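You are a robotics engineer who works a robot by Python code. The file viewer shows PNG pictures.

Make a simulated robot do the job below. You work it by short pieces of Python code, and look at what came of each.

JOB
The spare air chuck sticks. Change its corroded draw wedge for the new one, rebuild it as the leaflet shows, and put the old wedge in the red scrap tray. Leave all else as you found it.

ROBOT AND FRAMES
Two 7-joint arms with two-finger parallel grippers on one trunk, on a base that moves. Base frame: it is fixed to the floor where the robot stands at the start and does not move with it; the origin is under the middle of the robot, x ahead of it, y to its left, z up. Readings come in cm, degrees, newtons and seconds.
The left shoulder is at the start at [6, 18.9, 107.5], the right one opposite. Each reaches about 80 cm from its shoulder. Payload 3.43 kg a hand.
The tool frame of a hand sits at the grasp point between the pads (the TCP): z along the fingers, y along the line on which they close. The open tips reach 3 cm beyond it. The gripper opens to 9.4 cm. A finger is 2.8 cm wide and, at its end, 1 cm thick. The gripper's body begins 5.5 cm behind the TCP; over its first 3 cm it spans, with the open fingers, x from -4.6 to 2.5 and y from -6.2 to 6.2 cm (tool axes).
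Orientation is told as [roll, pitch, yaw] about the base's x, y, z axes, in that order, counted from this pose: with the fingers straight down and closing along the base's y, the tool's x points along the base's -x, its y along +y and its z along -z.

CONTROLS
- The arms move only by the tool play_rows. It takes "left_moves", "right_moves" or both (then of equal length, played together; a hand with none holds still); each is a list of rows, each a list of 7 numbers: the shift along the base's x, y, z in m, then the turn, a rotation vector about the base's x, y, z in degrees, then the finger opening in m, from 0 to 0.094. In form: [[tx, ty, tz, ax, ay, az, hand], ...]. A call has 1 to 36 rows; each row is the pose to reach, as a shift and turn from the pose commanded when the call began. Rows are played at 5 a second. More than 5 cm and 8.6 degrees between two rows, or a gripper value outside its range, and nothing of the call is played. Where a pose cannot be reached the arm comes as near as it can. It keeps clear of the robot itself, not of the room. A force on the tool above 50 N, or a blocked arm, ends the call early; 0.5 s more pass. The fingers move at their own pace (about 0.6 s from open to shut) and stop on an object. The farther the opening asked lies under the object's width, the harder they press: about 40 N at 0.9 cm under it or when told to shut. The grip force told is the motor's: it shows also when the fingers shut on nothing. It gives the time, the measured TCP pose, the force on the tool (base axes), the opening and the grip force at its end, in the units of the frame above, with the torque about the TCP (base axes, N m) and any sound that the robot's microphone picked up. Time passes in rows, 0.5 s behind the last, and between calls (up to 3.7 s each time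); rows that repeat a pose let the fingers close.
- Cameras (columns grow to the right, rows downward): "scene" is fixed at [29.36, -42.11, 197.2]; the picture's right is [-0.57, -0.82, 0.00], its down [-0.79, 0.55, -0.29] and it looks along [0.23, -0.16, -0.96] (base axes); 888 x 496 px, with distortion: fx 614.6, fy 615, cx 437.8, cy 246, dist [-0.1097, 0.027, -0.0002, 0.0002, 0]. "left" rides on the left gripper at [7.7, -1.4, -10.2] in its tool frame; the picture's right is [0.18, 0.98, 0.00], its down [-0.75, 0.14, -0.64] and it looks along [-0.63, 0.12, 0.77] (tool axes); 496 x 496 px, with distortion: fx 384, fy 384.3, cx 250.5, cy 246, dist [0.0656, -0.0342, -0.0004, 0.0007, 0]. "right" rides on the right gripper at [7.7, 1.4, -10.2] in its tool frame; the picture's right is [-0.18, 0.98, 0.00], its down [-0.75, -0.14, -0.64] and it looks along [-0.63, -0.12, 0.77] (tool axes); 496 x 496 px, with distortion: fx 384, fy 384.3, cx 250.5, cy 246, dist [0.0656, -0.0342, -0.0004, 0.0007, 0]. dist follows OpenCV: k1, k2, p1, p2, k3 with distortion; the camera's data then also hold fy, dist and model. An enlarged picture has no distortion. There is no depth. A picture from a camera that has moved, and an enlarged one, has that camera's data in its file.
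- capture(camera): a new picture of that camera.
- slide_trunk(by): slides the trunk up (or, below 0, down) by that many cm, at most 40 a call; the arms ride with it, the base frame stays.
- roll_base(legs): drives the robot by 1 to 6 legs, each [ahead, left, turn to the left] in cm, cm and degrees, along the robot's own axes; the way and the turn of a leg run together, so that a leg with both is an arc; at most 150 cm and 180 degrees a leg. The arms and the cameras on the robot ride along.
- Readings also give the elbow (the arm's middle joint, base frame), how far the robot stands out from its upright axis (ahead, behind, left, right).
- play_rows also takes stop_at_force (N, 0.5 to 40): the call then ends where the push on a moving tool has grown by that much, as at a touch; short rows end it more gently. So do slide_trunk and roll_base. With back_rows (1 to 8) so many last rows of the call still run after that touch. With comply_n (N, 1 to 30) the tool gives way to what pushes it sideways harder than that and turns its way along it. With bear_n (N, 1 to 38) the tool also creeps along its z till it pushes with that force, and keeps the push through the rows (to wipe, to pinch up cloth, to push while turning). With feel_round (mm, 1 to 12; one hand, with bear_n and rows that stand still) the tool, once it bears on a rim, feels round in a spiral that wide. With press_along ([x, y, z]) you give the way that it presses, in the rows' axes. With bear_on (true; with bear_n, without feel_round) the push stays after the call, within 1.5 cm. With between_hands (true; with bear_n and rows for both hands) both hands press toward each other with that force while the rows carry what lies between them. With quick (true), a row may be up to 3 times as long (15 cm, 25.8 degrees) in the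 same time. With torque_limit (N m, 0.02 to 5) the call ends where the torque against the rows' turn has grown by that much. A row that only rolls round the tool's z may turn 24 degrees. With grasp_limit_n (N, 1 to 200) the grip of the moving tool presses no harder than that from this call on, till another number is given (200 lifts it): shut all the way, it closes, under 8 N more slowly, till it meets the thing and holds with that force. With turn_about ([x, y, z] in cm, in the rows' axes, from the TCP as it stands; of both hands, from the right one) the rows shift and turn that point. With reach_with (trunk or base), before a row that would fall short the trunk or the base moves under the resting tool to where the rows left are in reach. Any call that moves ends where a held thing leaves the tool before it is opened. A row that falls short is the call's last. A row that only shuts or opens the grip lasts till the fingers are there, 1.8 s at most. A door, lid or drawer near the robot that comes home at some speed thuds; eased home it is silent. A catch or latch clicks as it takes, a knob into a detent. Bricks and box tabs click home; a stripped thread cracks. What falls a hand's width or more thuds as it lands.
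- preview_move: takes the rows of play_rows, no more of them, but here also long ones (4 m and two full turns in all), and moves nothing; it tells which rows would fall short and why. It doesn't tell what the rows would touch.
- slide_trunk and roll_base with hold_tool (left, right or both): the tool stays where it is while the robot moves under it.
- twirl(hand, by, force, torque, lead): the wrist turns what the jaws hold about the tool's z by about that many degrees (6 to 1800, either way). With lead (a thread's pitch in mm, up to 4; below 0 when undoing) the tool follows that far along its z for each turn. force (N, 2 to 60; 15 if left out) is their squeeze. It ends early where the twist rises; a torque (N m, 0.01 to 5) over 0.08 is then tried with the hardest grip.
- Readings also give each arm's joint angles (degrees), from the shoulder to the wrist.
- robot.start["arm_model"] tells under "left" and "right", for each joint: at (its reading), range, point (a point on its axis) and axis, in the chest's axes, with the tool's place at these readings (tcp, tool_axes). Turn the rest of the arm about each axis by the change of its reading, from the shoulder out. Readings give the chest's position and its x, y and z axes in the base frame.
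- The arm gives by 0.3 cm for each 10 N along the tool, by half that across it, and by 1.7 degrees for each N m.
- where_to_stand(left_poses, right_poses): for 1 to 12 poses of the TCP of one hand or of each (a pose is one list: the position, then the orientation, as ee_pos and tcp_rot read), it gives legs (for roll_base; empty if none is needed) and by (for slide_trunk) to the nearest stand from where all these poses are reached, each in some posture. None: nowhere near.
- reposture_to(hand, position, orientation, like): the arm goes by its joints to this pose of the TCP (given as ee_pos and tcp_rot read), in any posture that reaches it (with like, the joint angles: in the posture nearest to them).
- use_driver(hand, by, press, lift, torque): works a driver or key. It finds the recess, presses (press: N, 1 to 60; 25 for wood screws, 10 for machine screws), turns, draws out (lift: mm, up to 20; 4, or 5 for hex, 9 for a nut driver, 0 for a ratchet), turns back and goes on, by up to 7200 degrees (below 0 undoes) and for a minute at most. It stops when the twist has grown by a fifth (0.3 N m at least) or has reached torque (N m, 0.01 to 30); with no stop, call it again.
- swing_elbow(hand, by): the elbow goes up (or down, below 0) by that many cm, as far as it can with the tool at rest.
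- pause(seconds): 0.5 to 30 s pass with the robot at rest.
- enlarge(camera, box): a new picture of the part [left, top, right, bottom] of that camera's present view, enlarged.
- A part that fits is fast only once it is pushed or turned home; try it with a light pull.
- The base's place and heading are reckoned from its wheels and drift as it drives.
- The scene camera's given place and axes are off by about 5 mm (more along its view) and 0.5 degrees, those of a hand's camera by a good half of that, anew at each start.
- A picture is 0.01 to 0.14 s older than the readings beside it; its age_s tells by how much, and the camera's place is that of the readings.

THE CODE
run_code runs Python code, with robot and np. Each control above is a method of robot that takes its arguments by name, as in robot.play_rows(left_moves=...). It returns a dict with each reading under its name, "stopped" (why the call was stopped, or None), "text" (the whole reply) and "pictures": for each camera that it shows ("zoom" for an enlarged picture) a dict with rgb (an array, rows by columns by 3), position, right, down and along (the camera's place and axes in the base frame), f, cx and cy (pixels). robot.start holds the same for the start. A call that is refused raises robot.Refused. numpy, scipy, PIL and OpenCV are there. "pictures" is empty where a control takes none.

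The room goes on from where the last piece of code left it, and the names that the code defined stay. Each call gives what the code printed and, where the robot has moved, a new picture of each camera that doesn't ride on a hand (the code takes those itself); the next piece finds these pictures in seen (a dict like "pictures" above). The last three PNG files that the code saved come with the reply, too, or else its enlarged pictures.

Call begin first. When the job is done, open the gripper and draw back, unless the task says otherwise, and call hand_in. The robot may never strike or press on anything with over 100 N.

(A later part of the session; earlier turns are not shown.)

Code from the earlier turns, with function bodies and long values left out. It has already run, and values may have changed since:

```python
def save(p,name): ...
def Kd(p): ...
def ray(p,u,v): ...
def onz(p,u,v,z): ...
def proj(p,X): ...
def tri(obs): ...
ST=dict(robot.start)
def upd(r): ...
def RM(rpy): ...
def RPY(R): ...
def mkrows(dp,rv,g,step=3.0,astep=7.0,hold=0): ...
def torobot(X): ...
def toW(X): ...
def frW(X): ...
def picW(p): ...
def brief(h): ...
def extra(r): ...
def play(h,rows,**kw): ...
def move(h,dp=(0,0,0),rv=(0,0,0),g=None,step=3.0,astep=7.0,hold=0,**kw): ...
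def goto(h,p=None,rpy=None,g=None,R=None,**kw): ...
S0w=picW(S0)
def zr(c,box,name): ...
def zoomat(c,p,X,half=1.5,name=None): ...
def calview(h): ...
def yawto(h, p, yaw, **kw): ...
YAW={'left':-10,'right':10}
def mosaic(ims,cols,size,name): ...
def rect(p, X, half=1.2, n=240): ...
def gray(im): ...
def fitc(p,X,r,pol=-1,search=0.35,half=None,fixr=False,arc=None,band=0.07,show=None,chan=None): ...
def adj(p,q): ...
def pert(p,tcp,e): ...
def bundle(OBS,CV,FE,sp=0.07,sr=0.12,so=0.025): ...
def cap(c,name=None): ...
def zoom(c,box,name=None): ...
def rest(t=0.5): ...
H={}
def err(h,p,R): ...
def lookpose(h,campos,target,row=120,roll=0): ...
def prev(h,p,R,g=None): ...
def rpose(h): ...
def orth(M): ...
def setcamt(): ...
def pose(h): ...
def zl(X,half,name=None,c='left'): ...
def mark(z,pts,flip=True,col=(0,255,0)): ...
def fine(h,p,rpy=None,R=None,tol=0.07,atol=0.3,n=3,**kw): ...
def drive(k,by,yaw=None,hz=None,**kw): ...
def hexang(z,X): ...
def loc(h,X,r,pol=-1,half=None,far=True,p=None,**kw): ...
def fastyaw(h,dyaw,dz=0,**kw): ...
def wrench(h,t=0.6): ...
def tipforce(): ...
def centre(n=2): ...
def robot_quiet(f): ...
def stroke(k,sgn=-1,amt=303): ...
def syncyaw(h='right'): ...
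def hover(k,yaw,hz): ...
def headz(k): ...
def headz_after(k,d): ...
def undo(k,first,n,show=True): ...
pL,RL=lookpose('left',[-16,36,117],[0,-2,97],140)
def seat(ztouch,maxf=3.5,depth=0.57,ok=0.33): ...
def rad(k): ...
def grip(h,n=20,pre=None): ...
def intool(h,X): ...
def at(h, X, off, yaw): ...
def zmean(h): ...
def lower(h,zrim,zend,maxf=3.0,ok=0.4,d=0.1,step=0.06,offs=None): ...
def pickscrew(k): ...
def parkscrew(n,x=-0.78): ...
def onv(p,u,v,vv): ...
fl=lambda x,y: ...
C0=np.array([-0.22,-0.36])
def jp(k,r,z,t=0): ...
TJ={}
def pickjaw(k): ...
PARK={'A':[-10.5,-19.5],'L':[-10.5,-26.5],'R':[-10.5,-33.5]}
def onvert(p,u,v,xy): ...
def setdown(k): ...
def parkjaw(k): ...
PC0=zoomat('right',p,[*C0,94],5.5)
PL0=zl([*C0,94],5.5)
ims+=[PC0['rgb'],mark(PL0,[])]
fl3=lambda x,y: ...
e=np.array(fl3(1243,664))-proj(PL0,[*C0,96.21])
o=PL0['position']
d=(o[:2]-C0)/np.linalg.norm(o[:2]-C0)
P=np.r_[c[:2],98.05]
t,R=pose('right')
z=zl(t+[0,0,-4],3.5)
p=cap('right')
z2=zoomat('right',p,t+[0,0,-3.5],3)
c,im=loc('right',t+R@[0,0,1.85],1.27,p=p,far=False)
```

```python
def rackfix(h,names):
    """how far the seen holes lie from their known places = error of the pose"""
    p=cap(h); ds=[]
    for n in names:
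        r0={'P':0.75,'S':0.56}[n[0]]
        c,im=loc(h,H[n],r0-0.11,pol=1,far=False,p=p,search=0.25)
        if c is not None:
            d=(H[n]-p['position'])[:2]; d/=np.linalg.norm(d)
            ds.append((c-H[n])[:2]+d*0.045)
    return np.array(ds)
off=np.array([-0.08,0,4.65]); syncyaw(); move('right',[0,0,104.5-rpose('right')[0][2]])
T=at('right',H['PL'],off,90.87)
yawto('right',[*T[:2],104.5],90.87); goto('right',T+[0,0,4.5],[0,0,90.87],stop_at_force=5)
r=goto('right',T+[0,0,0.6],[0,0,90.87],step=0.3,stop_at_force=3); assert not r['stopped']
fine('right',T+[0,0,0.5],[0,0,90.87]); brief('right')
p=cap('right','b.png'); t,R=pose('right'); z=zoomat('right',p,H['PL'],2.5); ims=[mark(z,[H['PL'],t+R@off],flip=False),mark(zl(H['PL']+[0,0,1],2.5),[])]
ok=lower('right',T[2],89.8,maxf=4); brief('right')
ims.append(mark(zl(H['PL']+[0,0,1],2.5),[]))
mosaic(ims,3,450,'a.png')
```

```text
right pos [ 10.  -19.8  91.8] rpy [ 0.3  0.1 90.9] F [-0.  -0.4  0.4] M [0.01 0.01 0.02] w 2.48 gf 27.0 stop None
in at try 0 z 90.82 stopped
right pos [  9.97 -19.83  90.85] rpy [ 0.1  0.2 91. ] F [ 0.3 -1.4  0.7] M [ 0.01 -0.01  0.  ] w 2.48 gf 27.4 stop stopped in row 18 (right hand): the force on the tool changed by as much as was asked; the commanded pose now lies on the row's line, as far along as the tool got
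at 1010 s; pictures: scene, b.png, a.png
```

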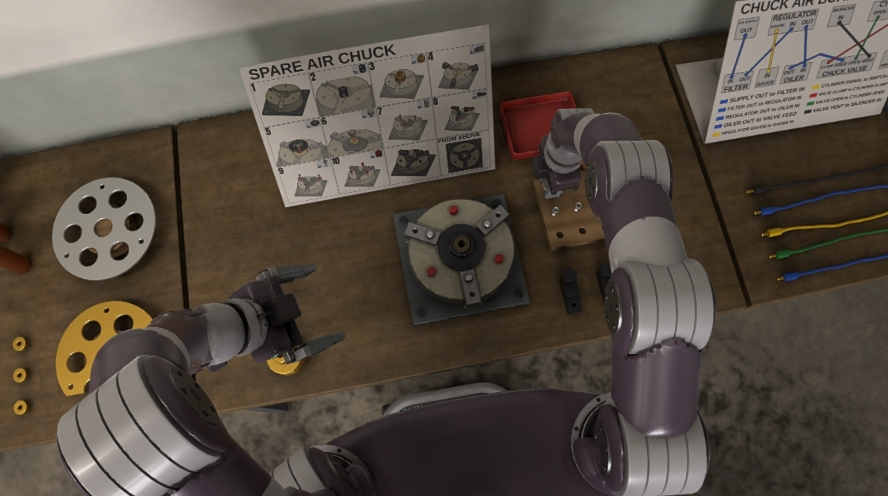

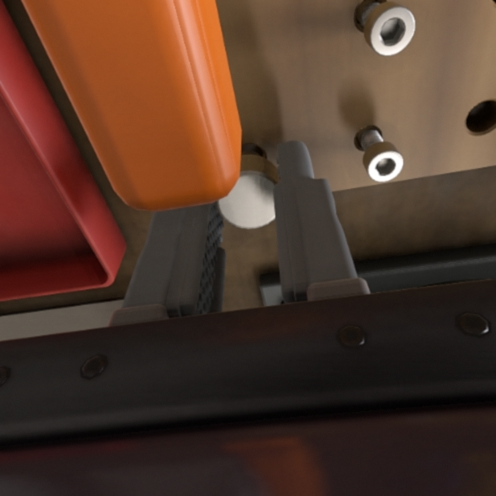

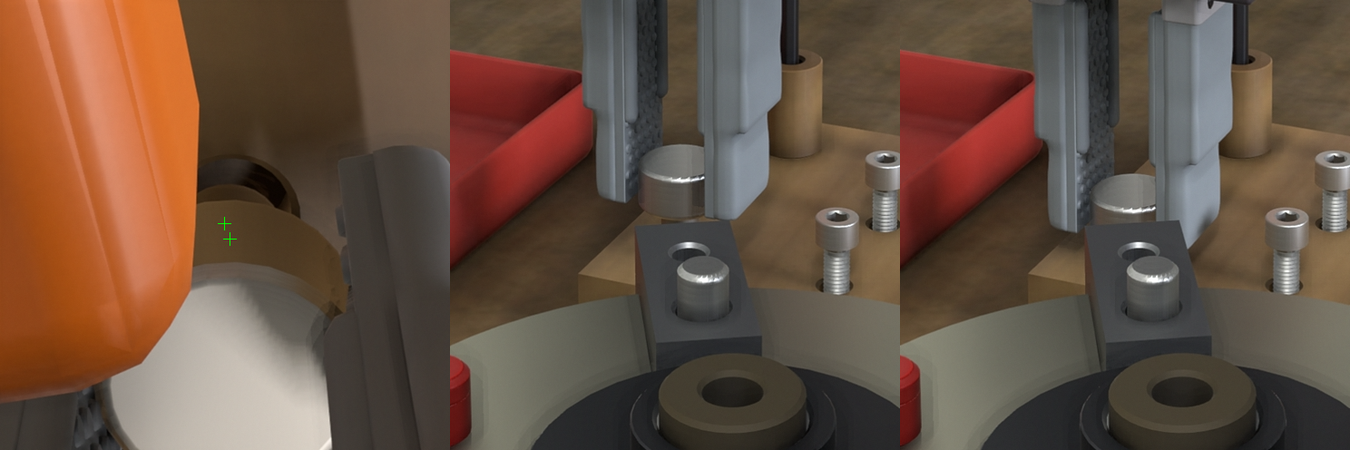

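```python
move('right',[0,-0.06,0.1],hold=1); print(wrench('right'))
r=move('right',[0,0,-1.0],step=0.05,stop_at_force=6); brief('right')
move('right',[0,0,0.1]); print(wrench('right'))
for d in([0.3,0,0],[-0.6,0,0],[0.3,0,0]):
    move('right',d,step=0.1); print(d,wrench('right')[0])
p=cap('right'); z=zoomat('right',p,H['PL'],2.5,'a.png')
```

```text
(array([-1.57, -1.14, -0.3 ]), array([-0.04,  0.08,  0.03]))
  >> stopped in row 9 (right hand): the force on the tool changed by as much as was asked; the commanded pose now lies on the row's line, as far along as the tool got
right pos [ 10.06 -20.03  90.91] rpy [ 0.4  0.2 91. ] F [-2.2 -0.5 -0.3] M [ 0.03  0.11 -0.03] w 2.48 gf 26.7 stop stopped in row 9 (right hand): the force on the tool changed by as much as was asked; the commanded pose now lies on the row's line, as far along as the tool got
(array([-0.72, -1.09, -0.6 ]), array([-0.04,  0.02, -0.04]))
[0.3, 0, 0] [-7.27 -1.38 -0.5 ]
[-0.6, 0, 0] [ 3.44 -0.11 -2.5 ]
[0.3, 0, 0] [-1.76 -0.23  0.3 ]
at 1021 s; pictures: scene, a.png
```

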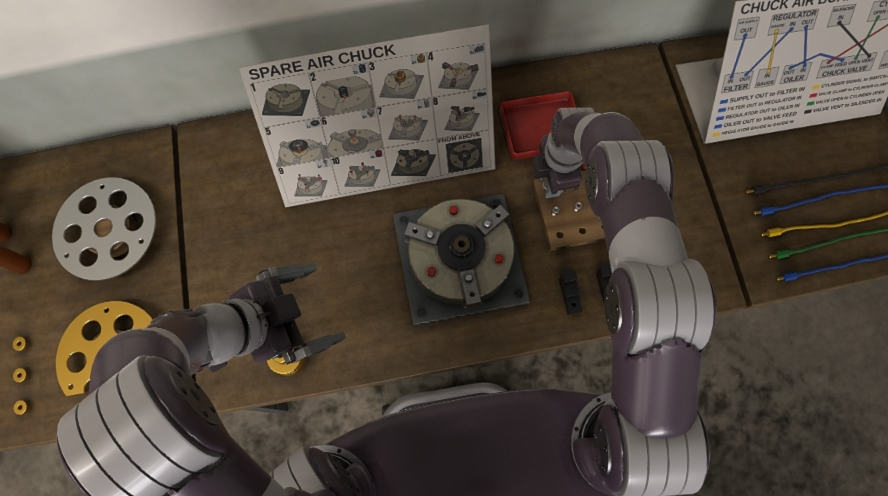

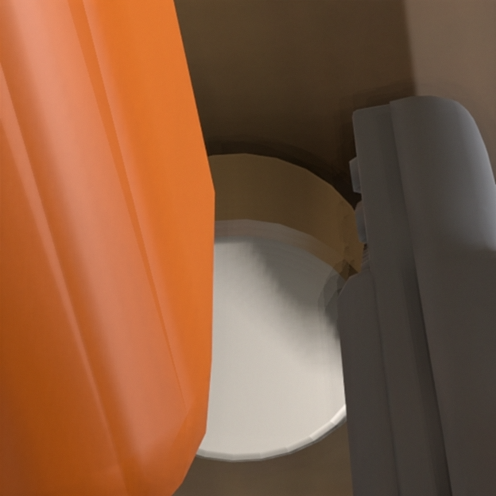

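```python
move('right',[-0.1,0,0],hold=1); move('right',[0,0,-0.4],step=0.05,stop_at_force=3); PGP=pose('right'); brief('right')
move('right',g=0.029,hold=2); move('right',g=0.038,hold=2); move('right',[0,0,4],step=0.5)
p=cap('right'); ims=[zoomat('right',p,H['PL']+[0,0,1.5],3)['rgb']]
move('right',[0,0,105-rpose('right')[0][2]])
def survey(yaw,back=3.0,z=105,g=0.094):
    syncyaw(); a=np.radians(yaw-10)
    yawto('right',[C0[0]-back*np.cos(a),C0[1]-back*np.sin(a),z],yaw,g=g); rest()
    p=cap('right'); return p,zoom('right',[110,0,390,280])
SV=[survey(70,5,107),survey(10,5,107),survey(-50,5,107)]
for p,z in SV: ims.append(rect(z,[*C0,93.37],11.5,700))
mosaic(ims,2,700,'a.png')
```

```text
>> stopped in row 6 (right hand): the force on the tool changed by as much as was asked; the commanded pose now lies on the row's line, as far along as the tool got
right pos [ 10.   -19.97  90.81] rpy [ 0.3  0.1 90.9] F [ 0.8 -0.1 -0.4] M [-0.04  0.02  0.01] w 2.48 gf 26.8 stop stopped in row 6 (right hand): the force on the tool changed by as much as was asked; the commanded pose now lies on the row's line, as far along as the tool got
at 1036 s; pictures: scene, a.png
```

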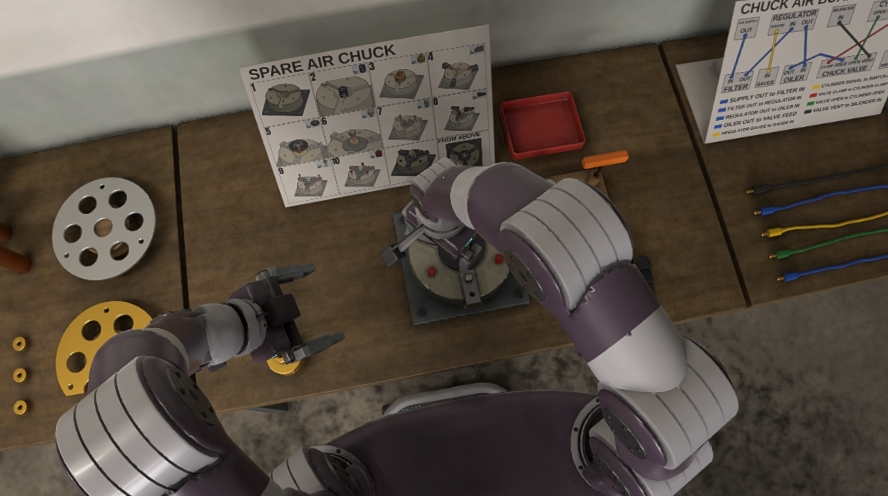

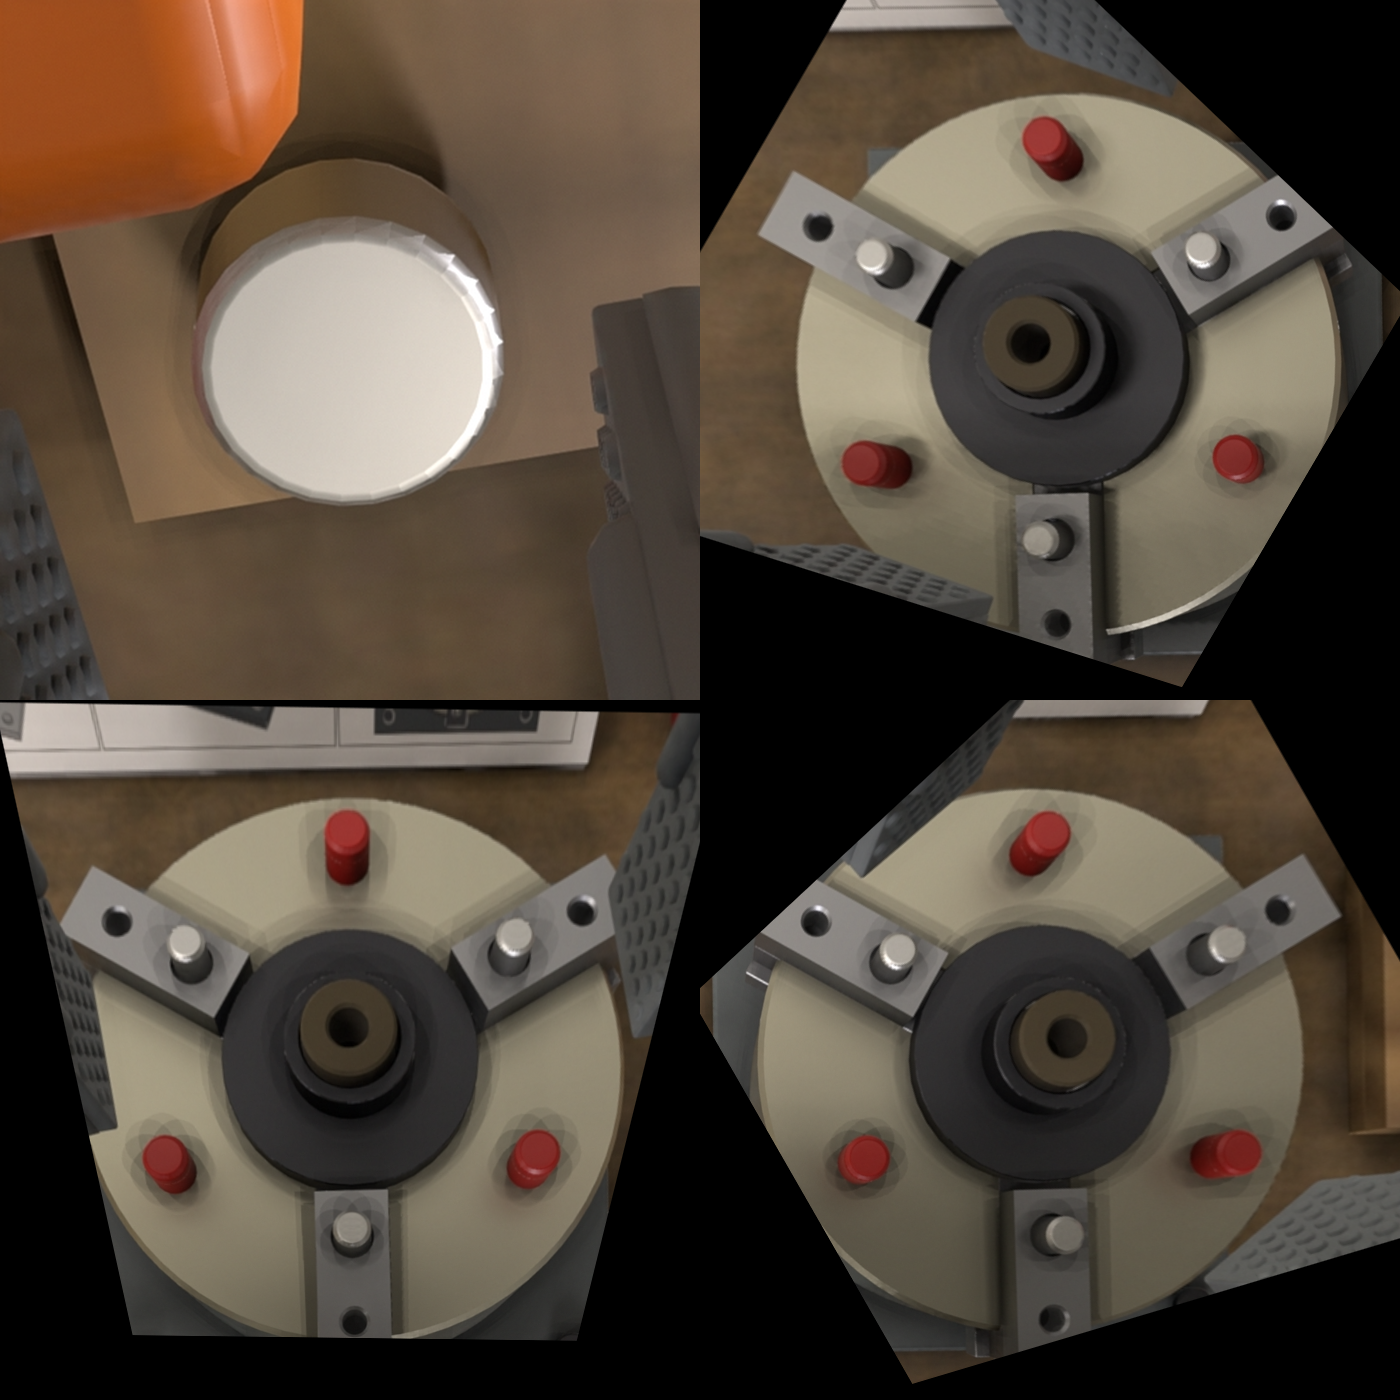

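```python
def stem(h='right',z=94.95,r=0.68,p=None):
    return loc(h,[*C0,z],r,pol=0,far=False,p=p,half=2.0,search=0.3)
syncyaw(); yawto('right',[*C0,103],0.87,g=0.056); fine('right',[*C0,100],[0,0,0.87])
p=cap('right'); c,im=loc('right',[*C0,94.85],1.5,p=p); print(c); ims=[im]
P=np.r_[C0,96.3]
r=goto('right',P,[0,0,0.87],step=0.3,stop_at_force=4); fine('right',P,[0,0,0.87],stop_at_force=4); brief('right')
ims.append(mark(zl([*C0,94],5),[]))
grip('right',30,pre=0.048); f,m=wrench('right'); print(f,m)
move('right',[0,f[1]/25,0],hold=1); CG=pose('right'); print(CG[0],wrench('right'))
r=move('right',[0,0,1.0],step=0.05,stop_at_force=10); brief('right')
ims.append(mark(zl([*C0,94],5),[]))
mosaic(ims,3,450,'a.png')
```

```text
[-0.42 -0.2  94.85]
right pos [-0.15 -0.4  96.37] rpy [ 0.2 -0.3  1. ] F [-0.1  0.1  1.1] M [0.01 0.02 0.01] w 5.59 gf 0.0 stop None
right pos [-0.15 -0.23 96.29] rpy [0.2 0.1 1.1] F [-0.3  0.5  0.1] M [-0.09  0.03  0.  ] w 4.17 gf 28.2 stop None
[-0.61 -0.6   0.7 ] [-0.1   0.01  0.01]
[-0.15 -0.23 96.29] (array([ 0.23, -0.77,  0.1 ]), array([-0.1 , -0.  ,  0.03]))
right pos [-0.19 -0.3  97.41] rpy [0.2 0.  1.2] F [-0.4 -0.9 -4. ] M [-0.01 -0.04  0.  ] w 4.17 gf 28.1 stop None
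at 1055 s; pictures: scene, a.png
```

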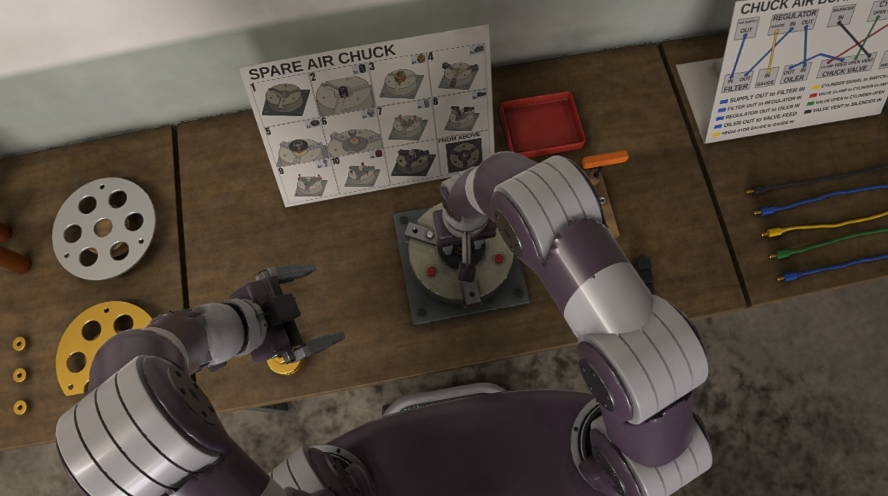

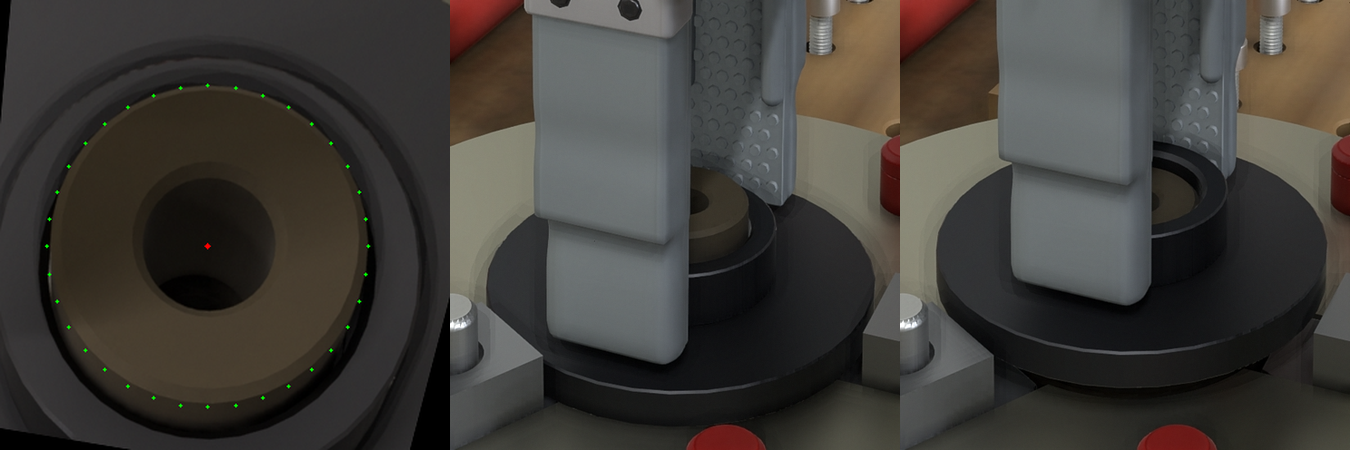

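```python
r=move('right',[0,0,3.0],step=0.1,stop_at_force=8); brief('right')
move('right',[0,0,3.5],step=1)
ims=[mark(zl([*C0,96],7),[])]
t,R=pose('right'); p=cap('right'); z=zoomat('right',p,t+[0,0,-3],5); ims.append(z['rgb'])
CP=[-1.0,-40.0]
goto('right',[*CP,104],[0,0,0.87],step=2.5); goto('right',[*CP,90.5],[0,0,0.87],step=2); fine('right',[*CP,90.2],[0,0,0.87]); brief('right')
ims.append(mark(zl([*C0,93],6),[]))
mosaic(ims,3,496,'a.png'); cap('right','b.png')
```

```text
right pos [ -0.12  -0.22 100.18] rpy [0.1 0.2 1.1] F [-0.2  0.  -3.3] M [-0.02 -0.03  0.01] w 4.17 gf 27.9 stop None
right pos [ -0.95 -39.94  90.22] rpy [ 0.1 -0.1  1. ] F [ 0.7  0.5 -3.8] M [-0.01  0.07 -0.01] w 4.17 gf 28.8 stop None
at 1069 s; pictures: scene, a.png, b.png
```

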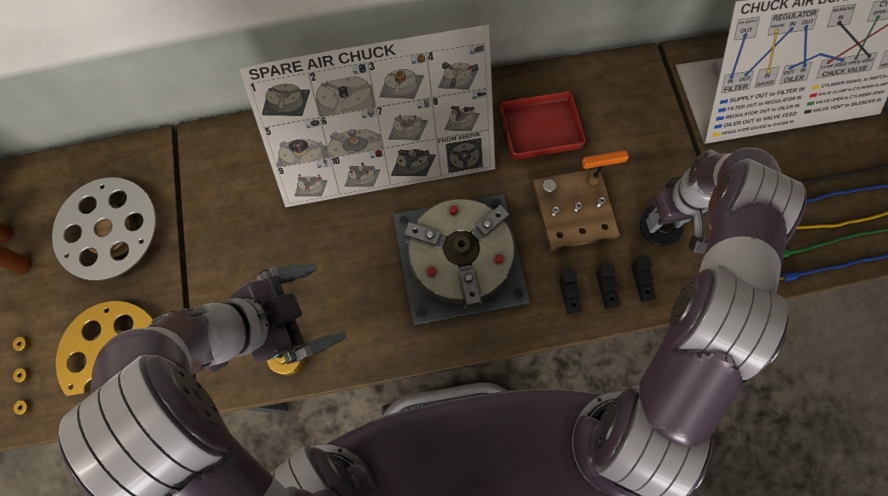

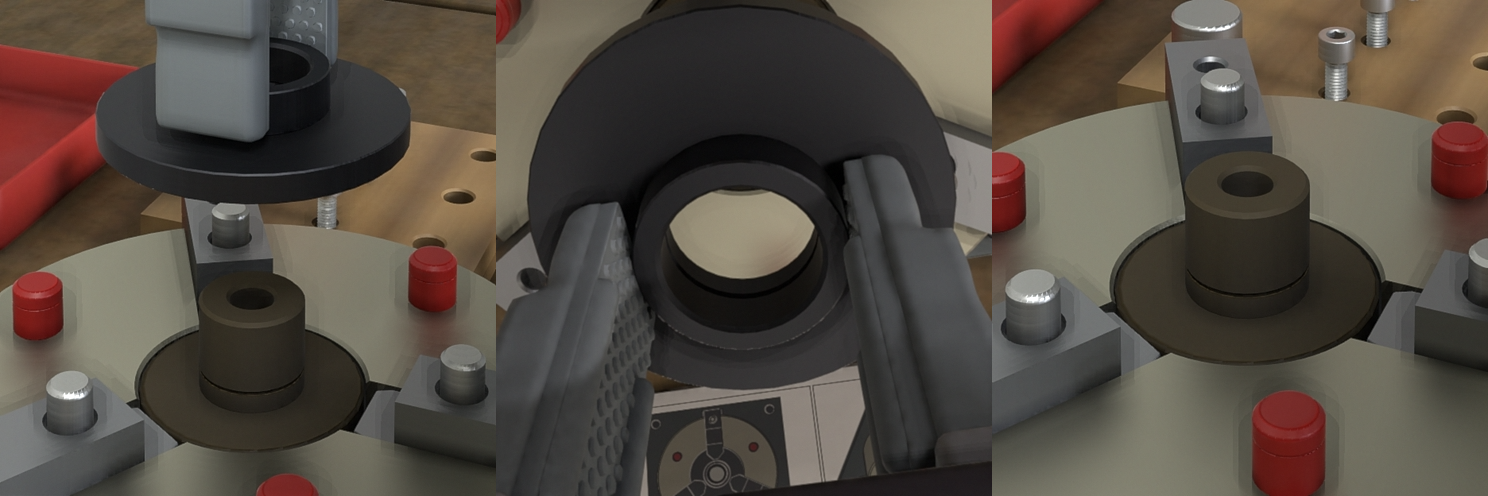

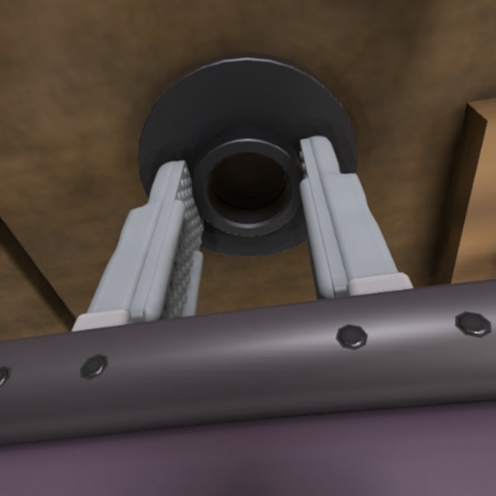

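```python
r=move('right',[0,0,-2],step=0.07,stop_at_force=5); brief('right'); assert r['stopped']
CPK=pose('right')
move('right',g=0.048,hold=2); move('right',g=0.056,hold=2); move('right',[0,0,4],step=1); move('right',[0,0,105-rpose('right')[0][2]])
p,z=survey(70,1.0,103); z1=zoomat('right',p,[*C0,92.2],5.5)
p2,z=survey(10,1.0,103); z2=zoomat('right',p2,[*C0,92.2],5.5)
OLD=[z1,z2]
mosaic([z1['rgb'],z2['rgb'],rect(z1,[*C0,92.15],5.5,500),rect(z2,[*C0,92.15],5.5,500)],2,600,'a.png')
```

```text
>> stopped in row 20 (right hand): the force on the tool changed by as much as was asked; the commanded pose now lies on the row's line, as far along as the tool got
right pos [ -0.74 -40.09  89.22] rpy [ 0.2 -0.1  1.1] F [ 1.3  0.  -2.6] M [-0.03 -0.    0.01] w 4.17 gf 27.7 stop stopped in row 20 (right hand): the force on the tool changed by as much as was asked; the commanded pose now lies on the row's line, as far along as the tool got
at 1086 s; pictures: scene, a.png
```

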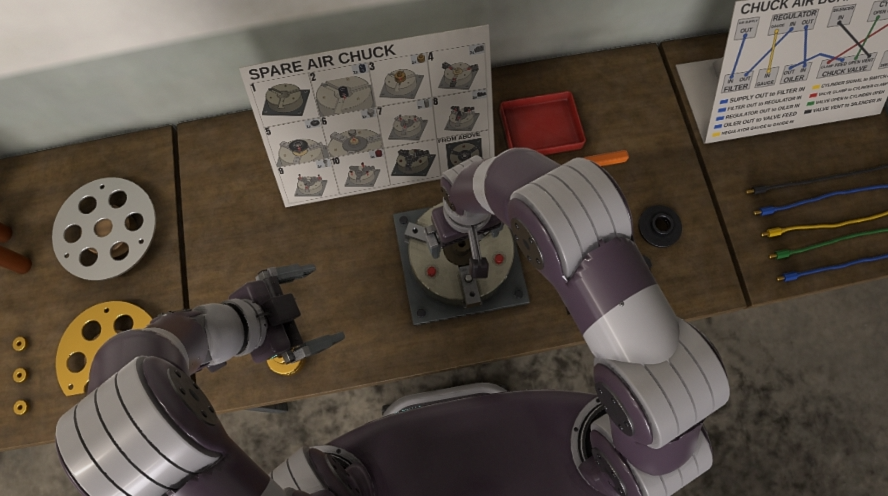

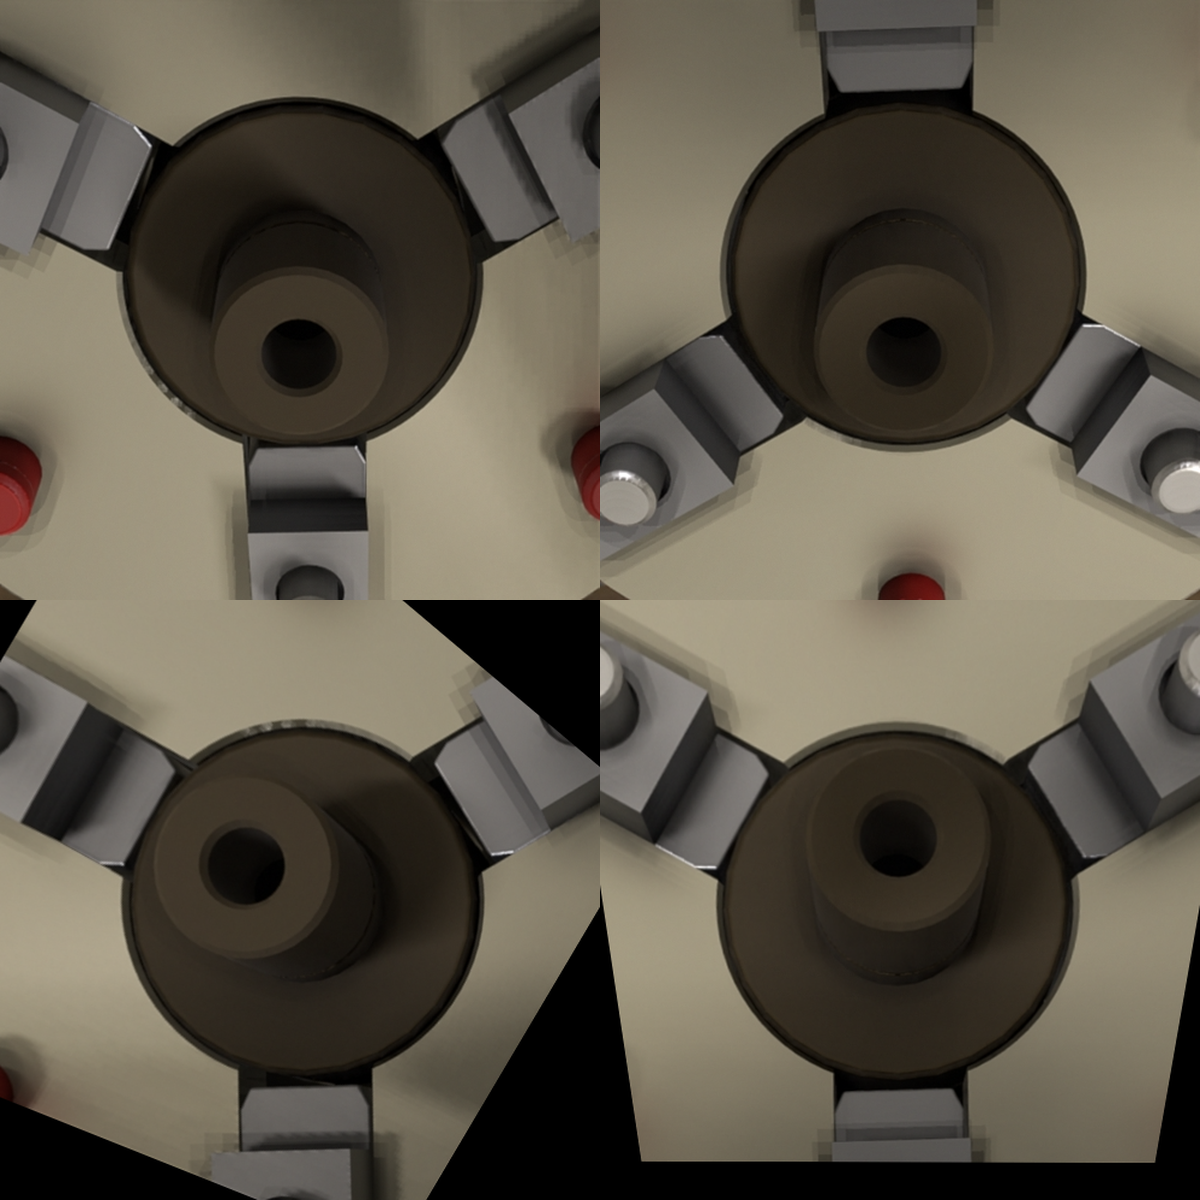

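```python
cs=[]
for z_ in OLD:
    far=np.degrees(np.arctan2(*(np.r_[C0,92]-z_['position'])[1::-1]))
    c,r_,im,sc=fitc(z_,[*C0,92.15],3.3,1,search=0.3); print(c,r_); cs.append(c)
syncyaw(); yawto('right',[*C0,101],0.87,g=0.044); fine('right',[*C0,99],[0,0,0.87])
P=np.r_[C0+[0,0.05],95.6]
r=goto('right',P,[0,0,0.87],step=0.3,stop_at_force=4); fine('right',P,[0,0,0.87],stop_at_force=4); brief('right')
grip('right',200,pre=0.036); f,m=wrench('right'); print(f,m)
move('right',[0,f[1]/25,0],hold=1); WG=pose('right'); print(WG[0],wrench('right'))
ims=[mark(zl([*C0,93],6),[])]
for i in range(5):
    r=move('right',[0,0,0.2],step=0.04,stop_at_force=12); f,m=wrench('right'); print(pose('right')[0],f,m)
    if r['stopped'] or f[2]<-20: break
ims.append(mark(zl([*C0,93],6),[]))
mosaic(ims,2,496,'a.png')
```

```text
[-0.32 -0.4  92.15] 3.262302929952034
[-0.28 -0.32 92.15] 3.325263405273048
right pos [-0.37 -0.33 95.56] rpy [ 0.  -0.4  1.4] F [ 0.2 -0.   0.8] M [-0.01 -0.    0.01] w 4.36 gf 0.1 stop None
right pos [-0.33 -0.33 95.71] rpy [-0.1 -0.3  1.3] F [ 0.1 -2.4 -0.1] M [ 0.03 -0.01  0.02] w 3.01 gf 39.9 stop None
[ 0.02 -2.51 -1.3 ] [-0.   -0.07  0.01]
[-0.33 -0.33 95.71] (array([-0.03,  0.31,  0.  ]), array([ 0.07, -0.03, -0.02]))
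[-0.34 -0.34 95.71] [ 0.33  0.48 -3.4 ] [ 0.07 -0.03 -0.02]
[-0.16 -0.38 95.65] [-1.95  1.43 -6.3 ] [0.09 0.07 0.02]
[-0.2  -0.32 95.86] [ -0.47   0.56 -10.4 ] [ 0.06  0.03 -0.01]
[-0.22 -0.35 96.09] [-1.14  1.57 -9.5 ] [0.09 0.02 0.03]
[-0.18 -0.36 96.29] [ -2.6    0.92 -10.9 ] [ 0.02  0.14 -0.02]
at 1108 s; pictures: scene, a.png
```

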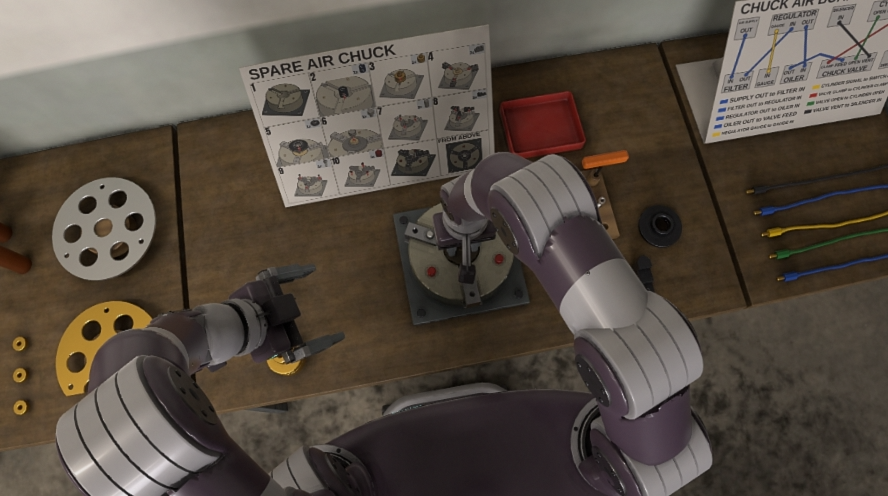

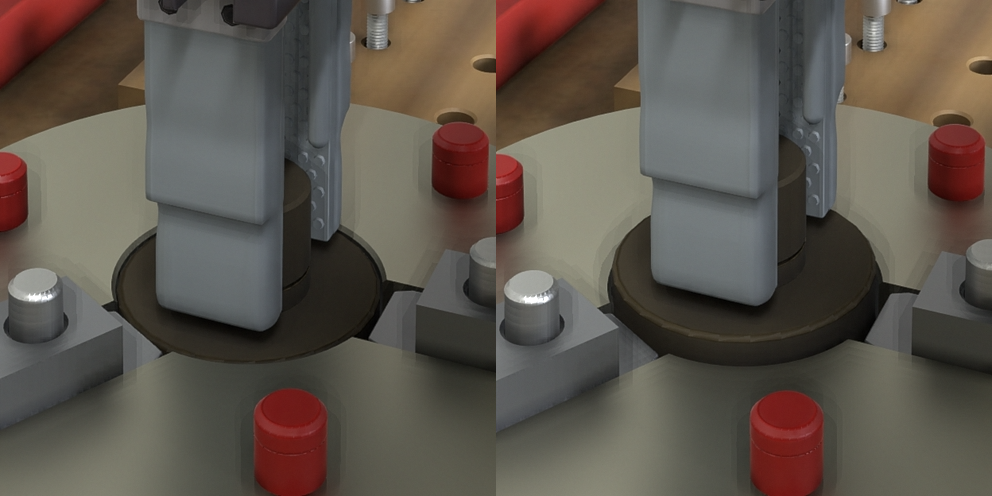

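```python
ims=[]
move('right',[-0.07,0.04,0],hold=1)
for i in range(5):
    r=move('right',[0,0,0.9],step=0.06,stop_at_force=6); f,m=wrench('right'); print(pose('right')[0],f,m)
    ims.append(mark(zl([*C0,94],6),[]))
    if r['stopped'] or f[2]<-17: break
mosaic(ims,3,450,'a.png')
```

```text
[-0.31 -0.32 97.  ] [  1.01  -0.54 -10.4 ] [-0.03 -0.09 -0.03]
[-0.33 -0.45 98.07] [-0.67  0.03 -9.4 ] [0.01 0.02 0.01]
[-0.27 -0.43 99.03] [ -0.13   0.05 -10.4 ] [0.   0.04 0.  ]
[ -0.38  -0.34 100.17] [  0.13  -0.05 -10.4 ] [ 0.   -0.01  0.  ]
[ -0.35  -0.28 100.9 ] [  0.37   0.16 -10.1 ] [-0.03  0.04  0.02]
at 1130 s; pictures: scene, a.png
```

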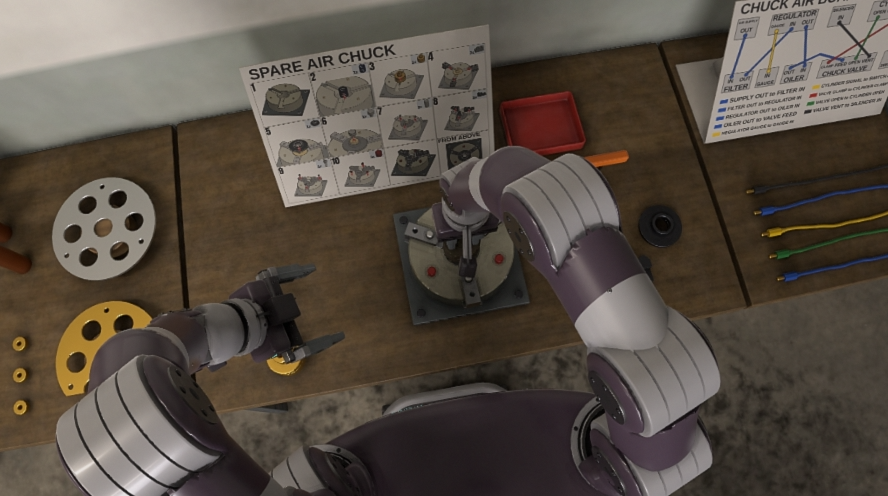

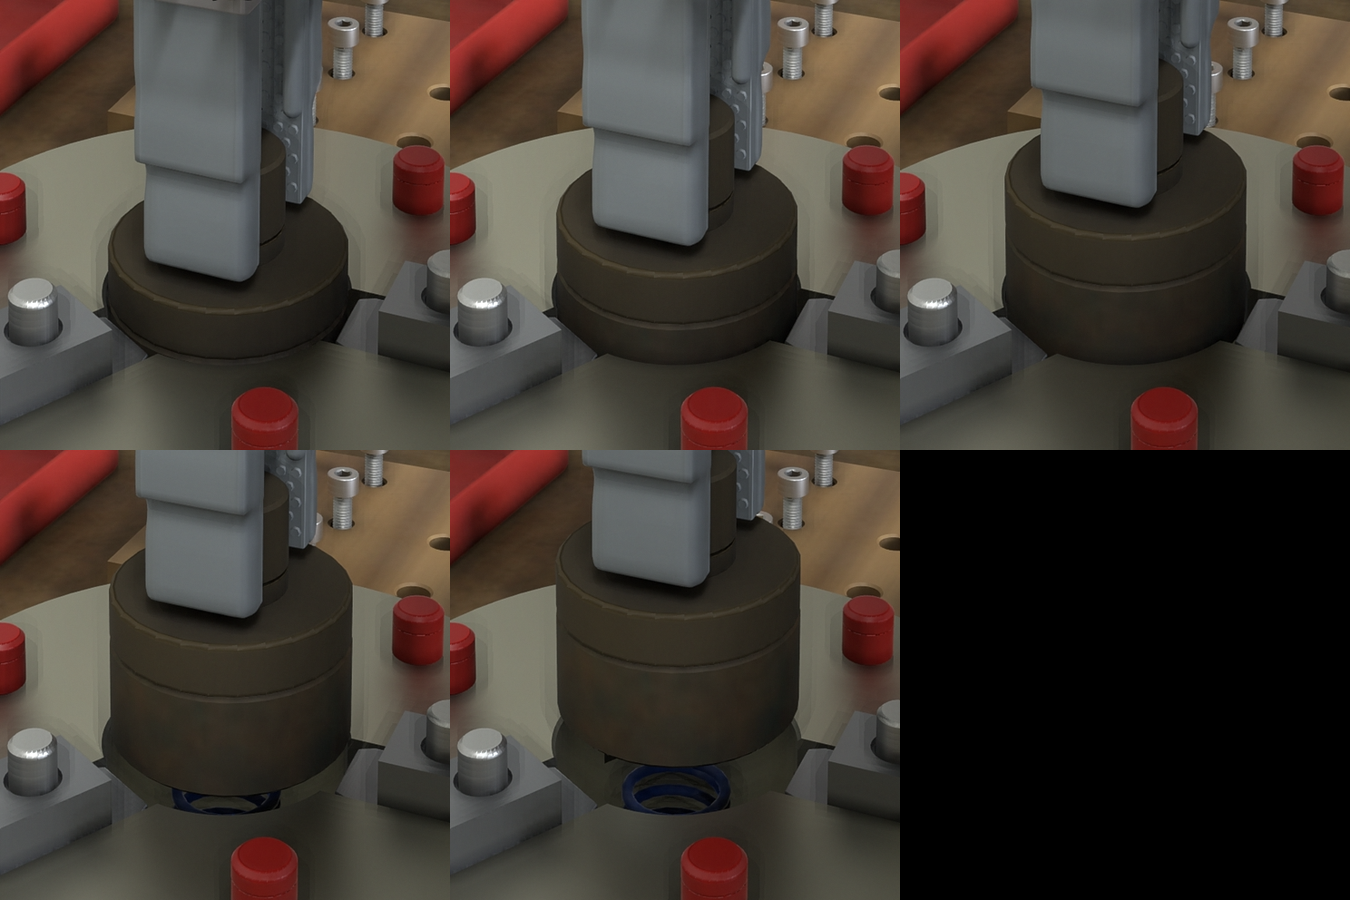

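```python
move('right',[0,0,6],step=1.0); brief('right')
WP=[-12.0,-43.0]
goto('right',[*WP,107],[0,0,0.87],step=2.0); goto('right',[*WP,94],[0,0,0.87],step=1.5); fine('right',[*WP,93.5],[0,0,0.87]); brief('right')
ims=[cap('right')['rgb']]
r=move('right',[0,0,-2],step=0.06,stop_at_force=11); brief('right'); assert r['stopped']
WPK=pose('right')
move('right',g=0.036,hold=2); move('right',g=0.046,hold=2); move('right',[0,0,4],step=1); move('right',[0,0,106-rpose('right')[0][2]])
ims.append(cap('right')['rgb'])
p,z=survey(10,-2.5,106); z1=zoomat('right',p,[*C0,90],5); ims.append(z1['rgb'])
ims.append(mark(zl([*C0,91],5),[]))
mosaic(ims,2,496,'a.png')
```

```text
right pos [ -0.38  -0.51 106.88] rpy [-0.  -0.1  1.3] F [ -0.5  -0.4 -10.5] M [0.03 0.03 0.03] w 3.01 gf 39.9 stop None
right pos [-12.08 -43.05  93.33] rpy [-0.1 -0.2  0.7] F [  0.6   0.5 -10. ] M [0.01 0.   0.01] w 3.01 gf 40.2 stop None
  >> stopped in row 19 (right hand): the force on the tool changed by as much as was asked; the commanded pose now lies on the row's line, as far along as the tool got
right pos [-12.02 -43.    92.64] rpy [0.1 0.1 0.9] F [  0.6  -0.1 -10. ] M [0.01 0.01 0.04] w 3.01 gf 40.1 stop stopped in row 19 (right hand): the force on the tool changed by as much as was asked; the commanded pose now lies on the row's line, as far along as the tool got
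at 1155 s; pictures: scene, a.png
```

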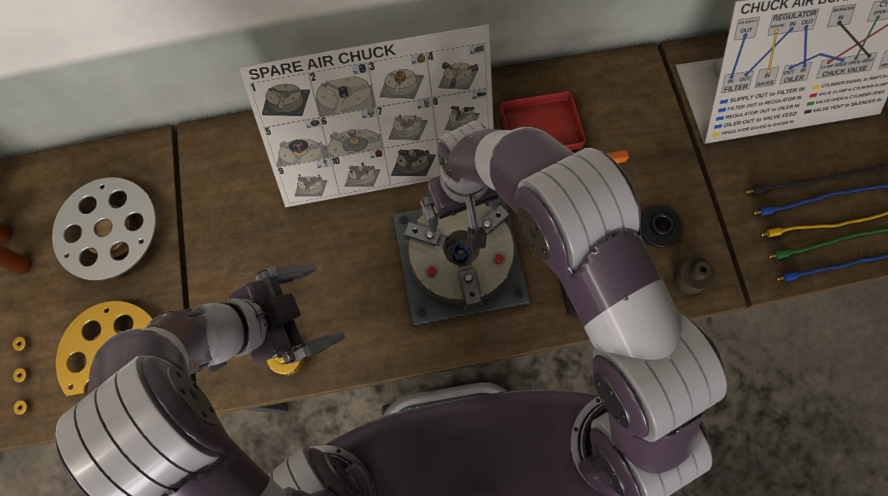

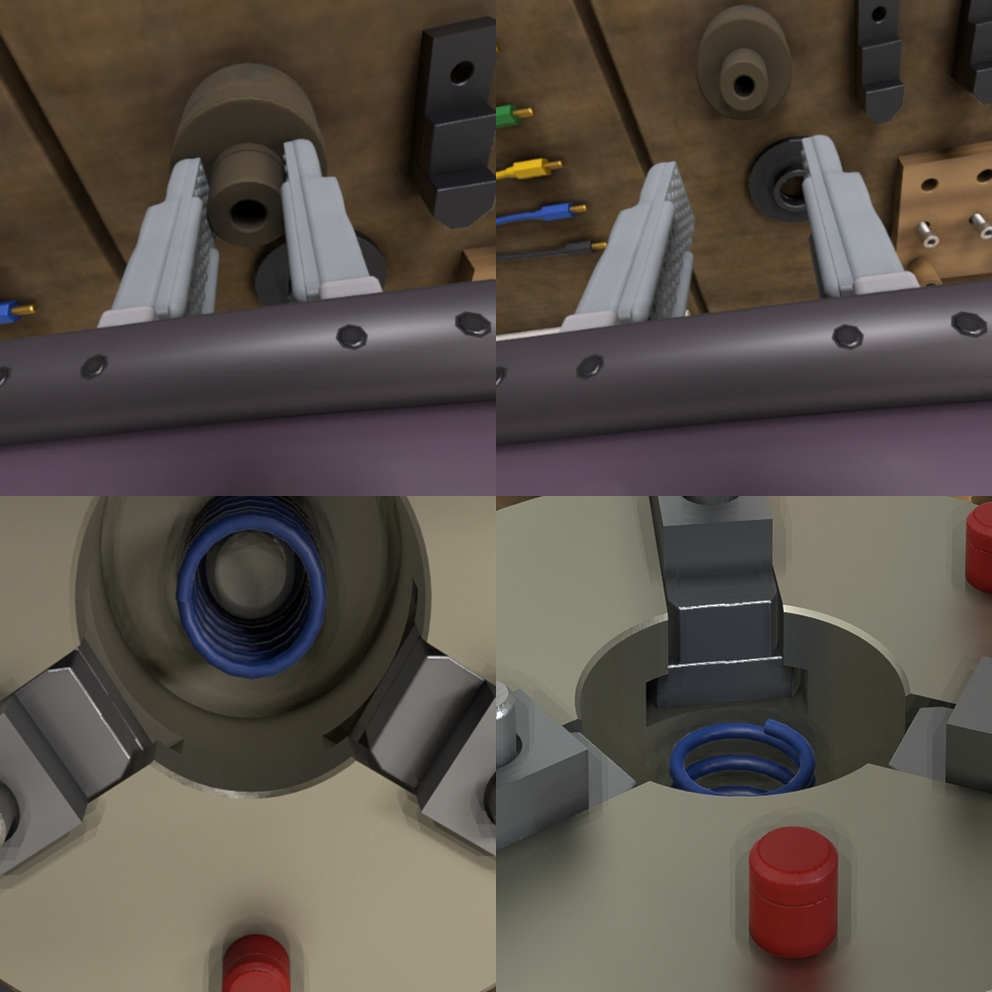

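```python
OBS_POSE=(pL.copy(),RL.copy())
syncyaw(); yawto('right',[-6,-16,108],0.87,g=0.046)
W0=onz(S0w,282.5,353,91.7); print(W0)
goto('left',[-12,31,112],[0,0,-40]); YAW['left']=-40
yawto('left',[W0[0]-2,W0[1],101],0,g=0.07); rest(); brief('left'); print(ST['left_joint angles'])
p=cap('left','a.png')
```

```text
[-13.9   34.12  91.7 ]
left pos [-15.68  34.13 101.06] rpy [ 0.2 -0.2  0.1] F [-0.2  0.4 -0.2] M [-0.01 -0.    0.  ] w 6.99 gf 0.1 stop None
[24.4, 23.2, 36.2, 126.3, 0.9, -6.1, -24.8]
at 1162 s; pictures: scene, a.png
```

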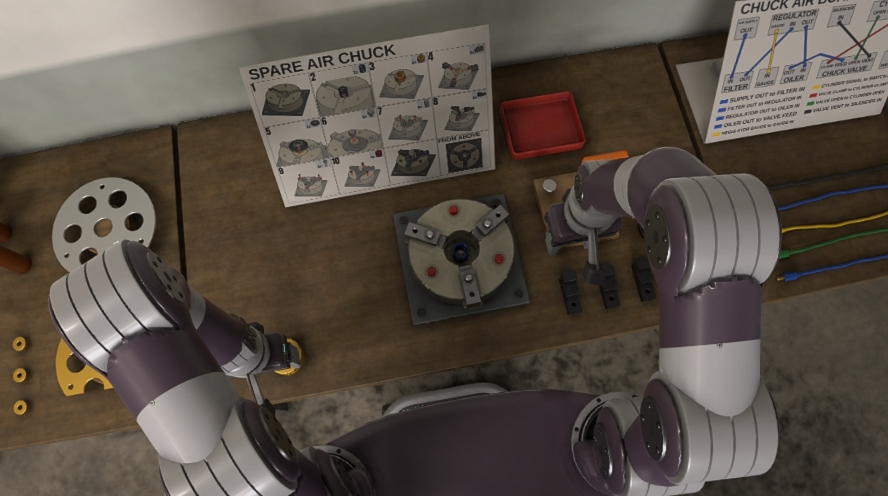

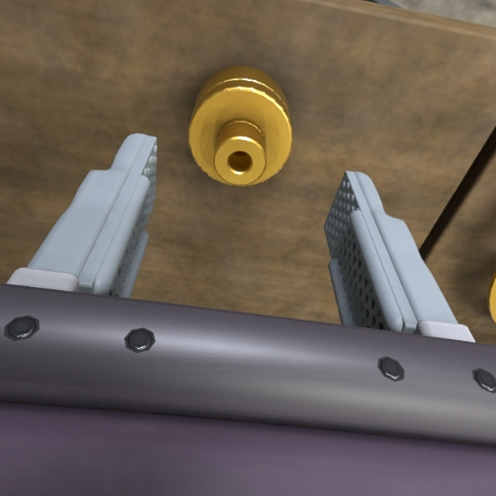

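```python
W1=onz(p,239.5,160,91.85); print(W1)
c1,r1,im1,_=fitc(zoomat('left',p,W1,2.2),W1,0.58,1); print(c1,r1)
yawto('left',[c1[0],c1[1]+1.5,101],-100); rest(); p2=cap('left')
c2,r2,im2,_=fitc(zoomat('left',p2,c1,2.2),c1,0.58,1,search=0.6); print(c2,r2)
yawto('left',[c1[0],c1[1]-1.5,101],80); rest(); p3=cap('left')
c3,r3,im3,_=fitc(zoomat('left',p3,c1,2.2),c1,0.58,1,search=0.6); print(c3,r3)
mosaic([im1,im2,im3],3,300,'a.png')
WN=(c2+c3)/2
yawto('left',[*WN[:2],100],0,g=0.048); fine('left',[*WN[:2],96],[0,0,0]); brief('left'); cap('left','b.png')
```

```text
[-13.42  33.99  91.85]
[-13.31  34.03  91.85] 0.619628621884954
[-13.44  34.28  91.85] 0.6114172957890949
[-13.19  34.2   91.85] 0.641884281561191
left pos [-13.32  34.23  96.01] rpy [-0.2 -0.1  0.2] F [-0.1  0.1  0. ] M [ 0.03 -0.02 -0.02] w 4.77 gf 0.1 stop None
at 1177 s; pictures: scene, a.png, b.png
```

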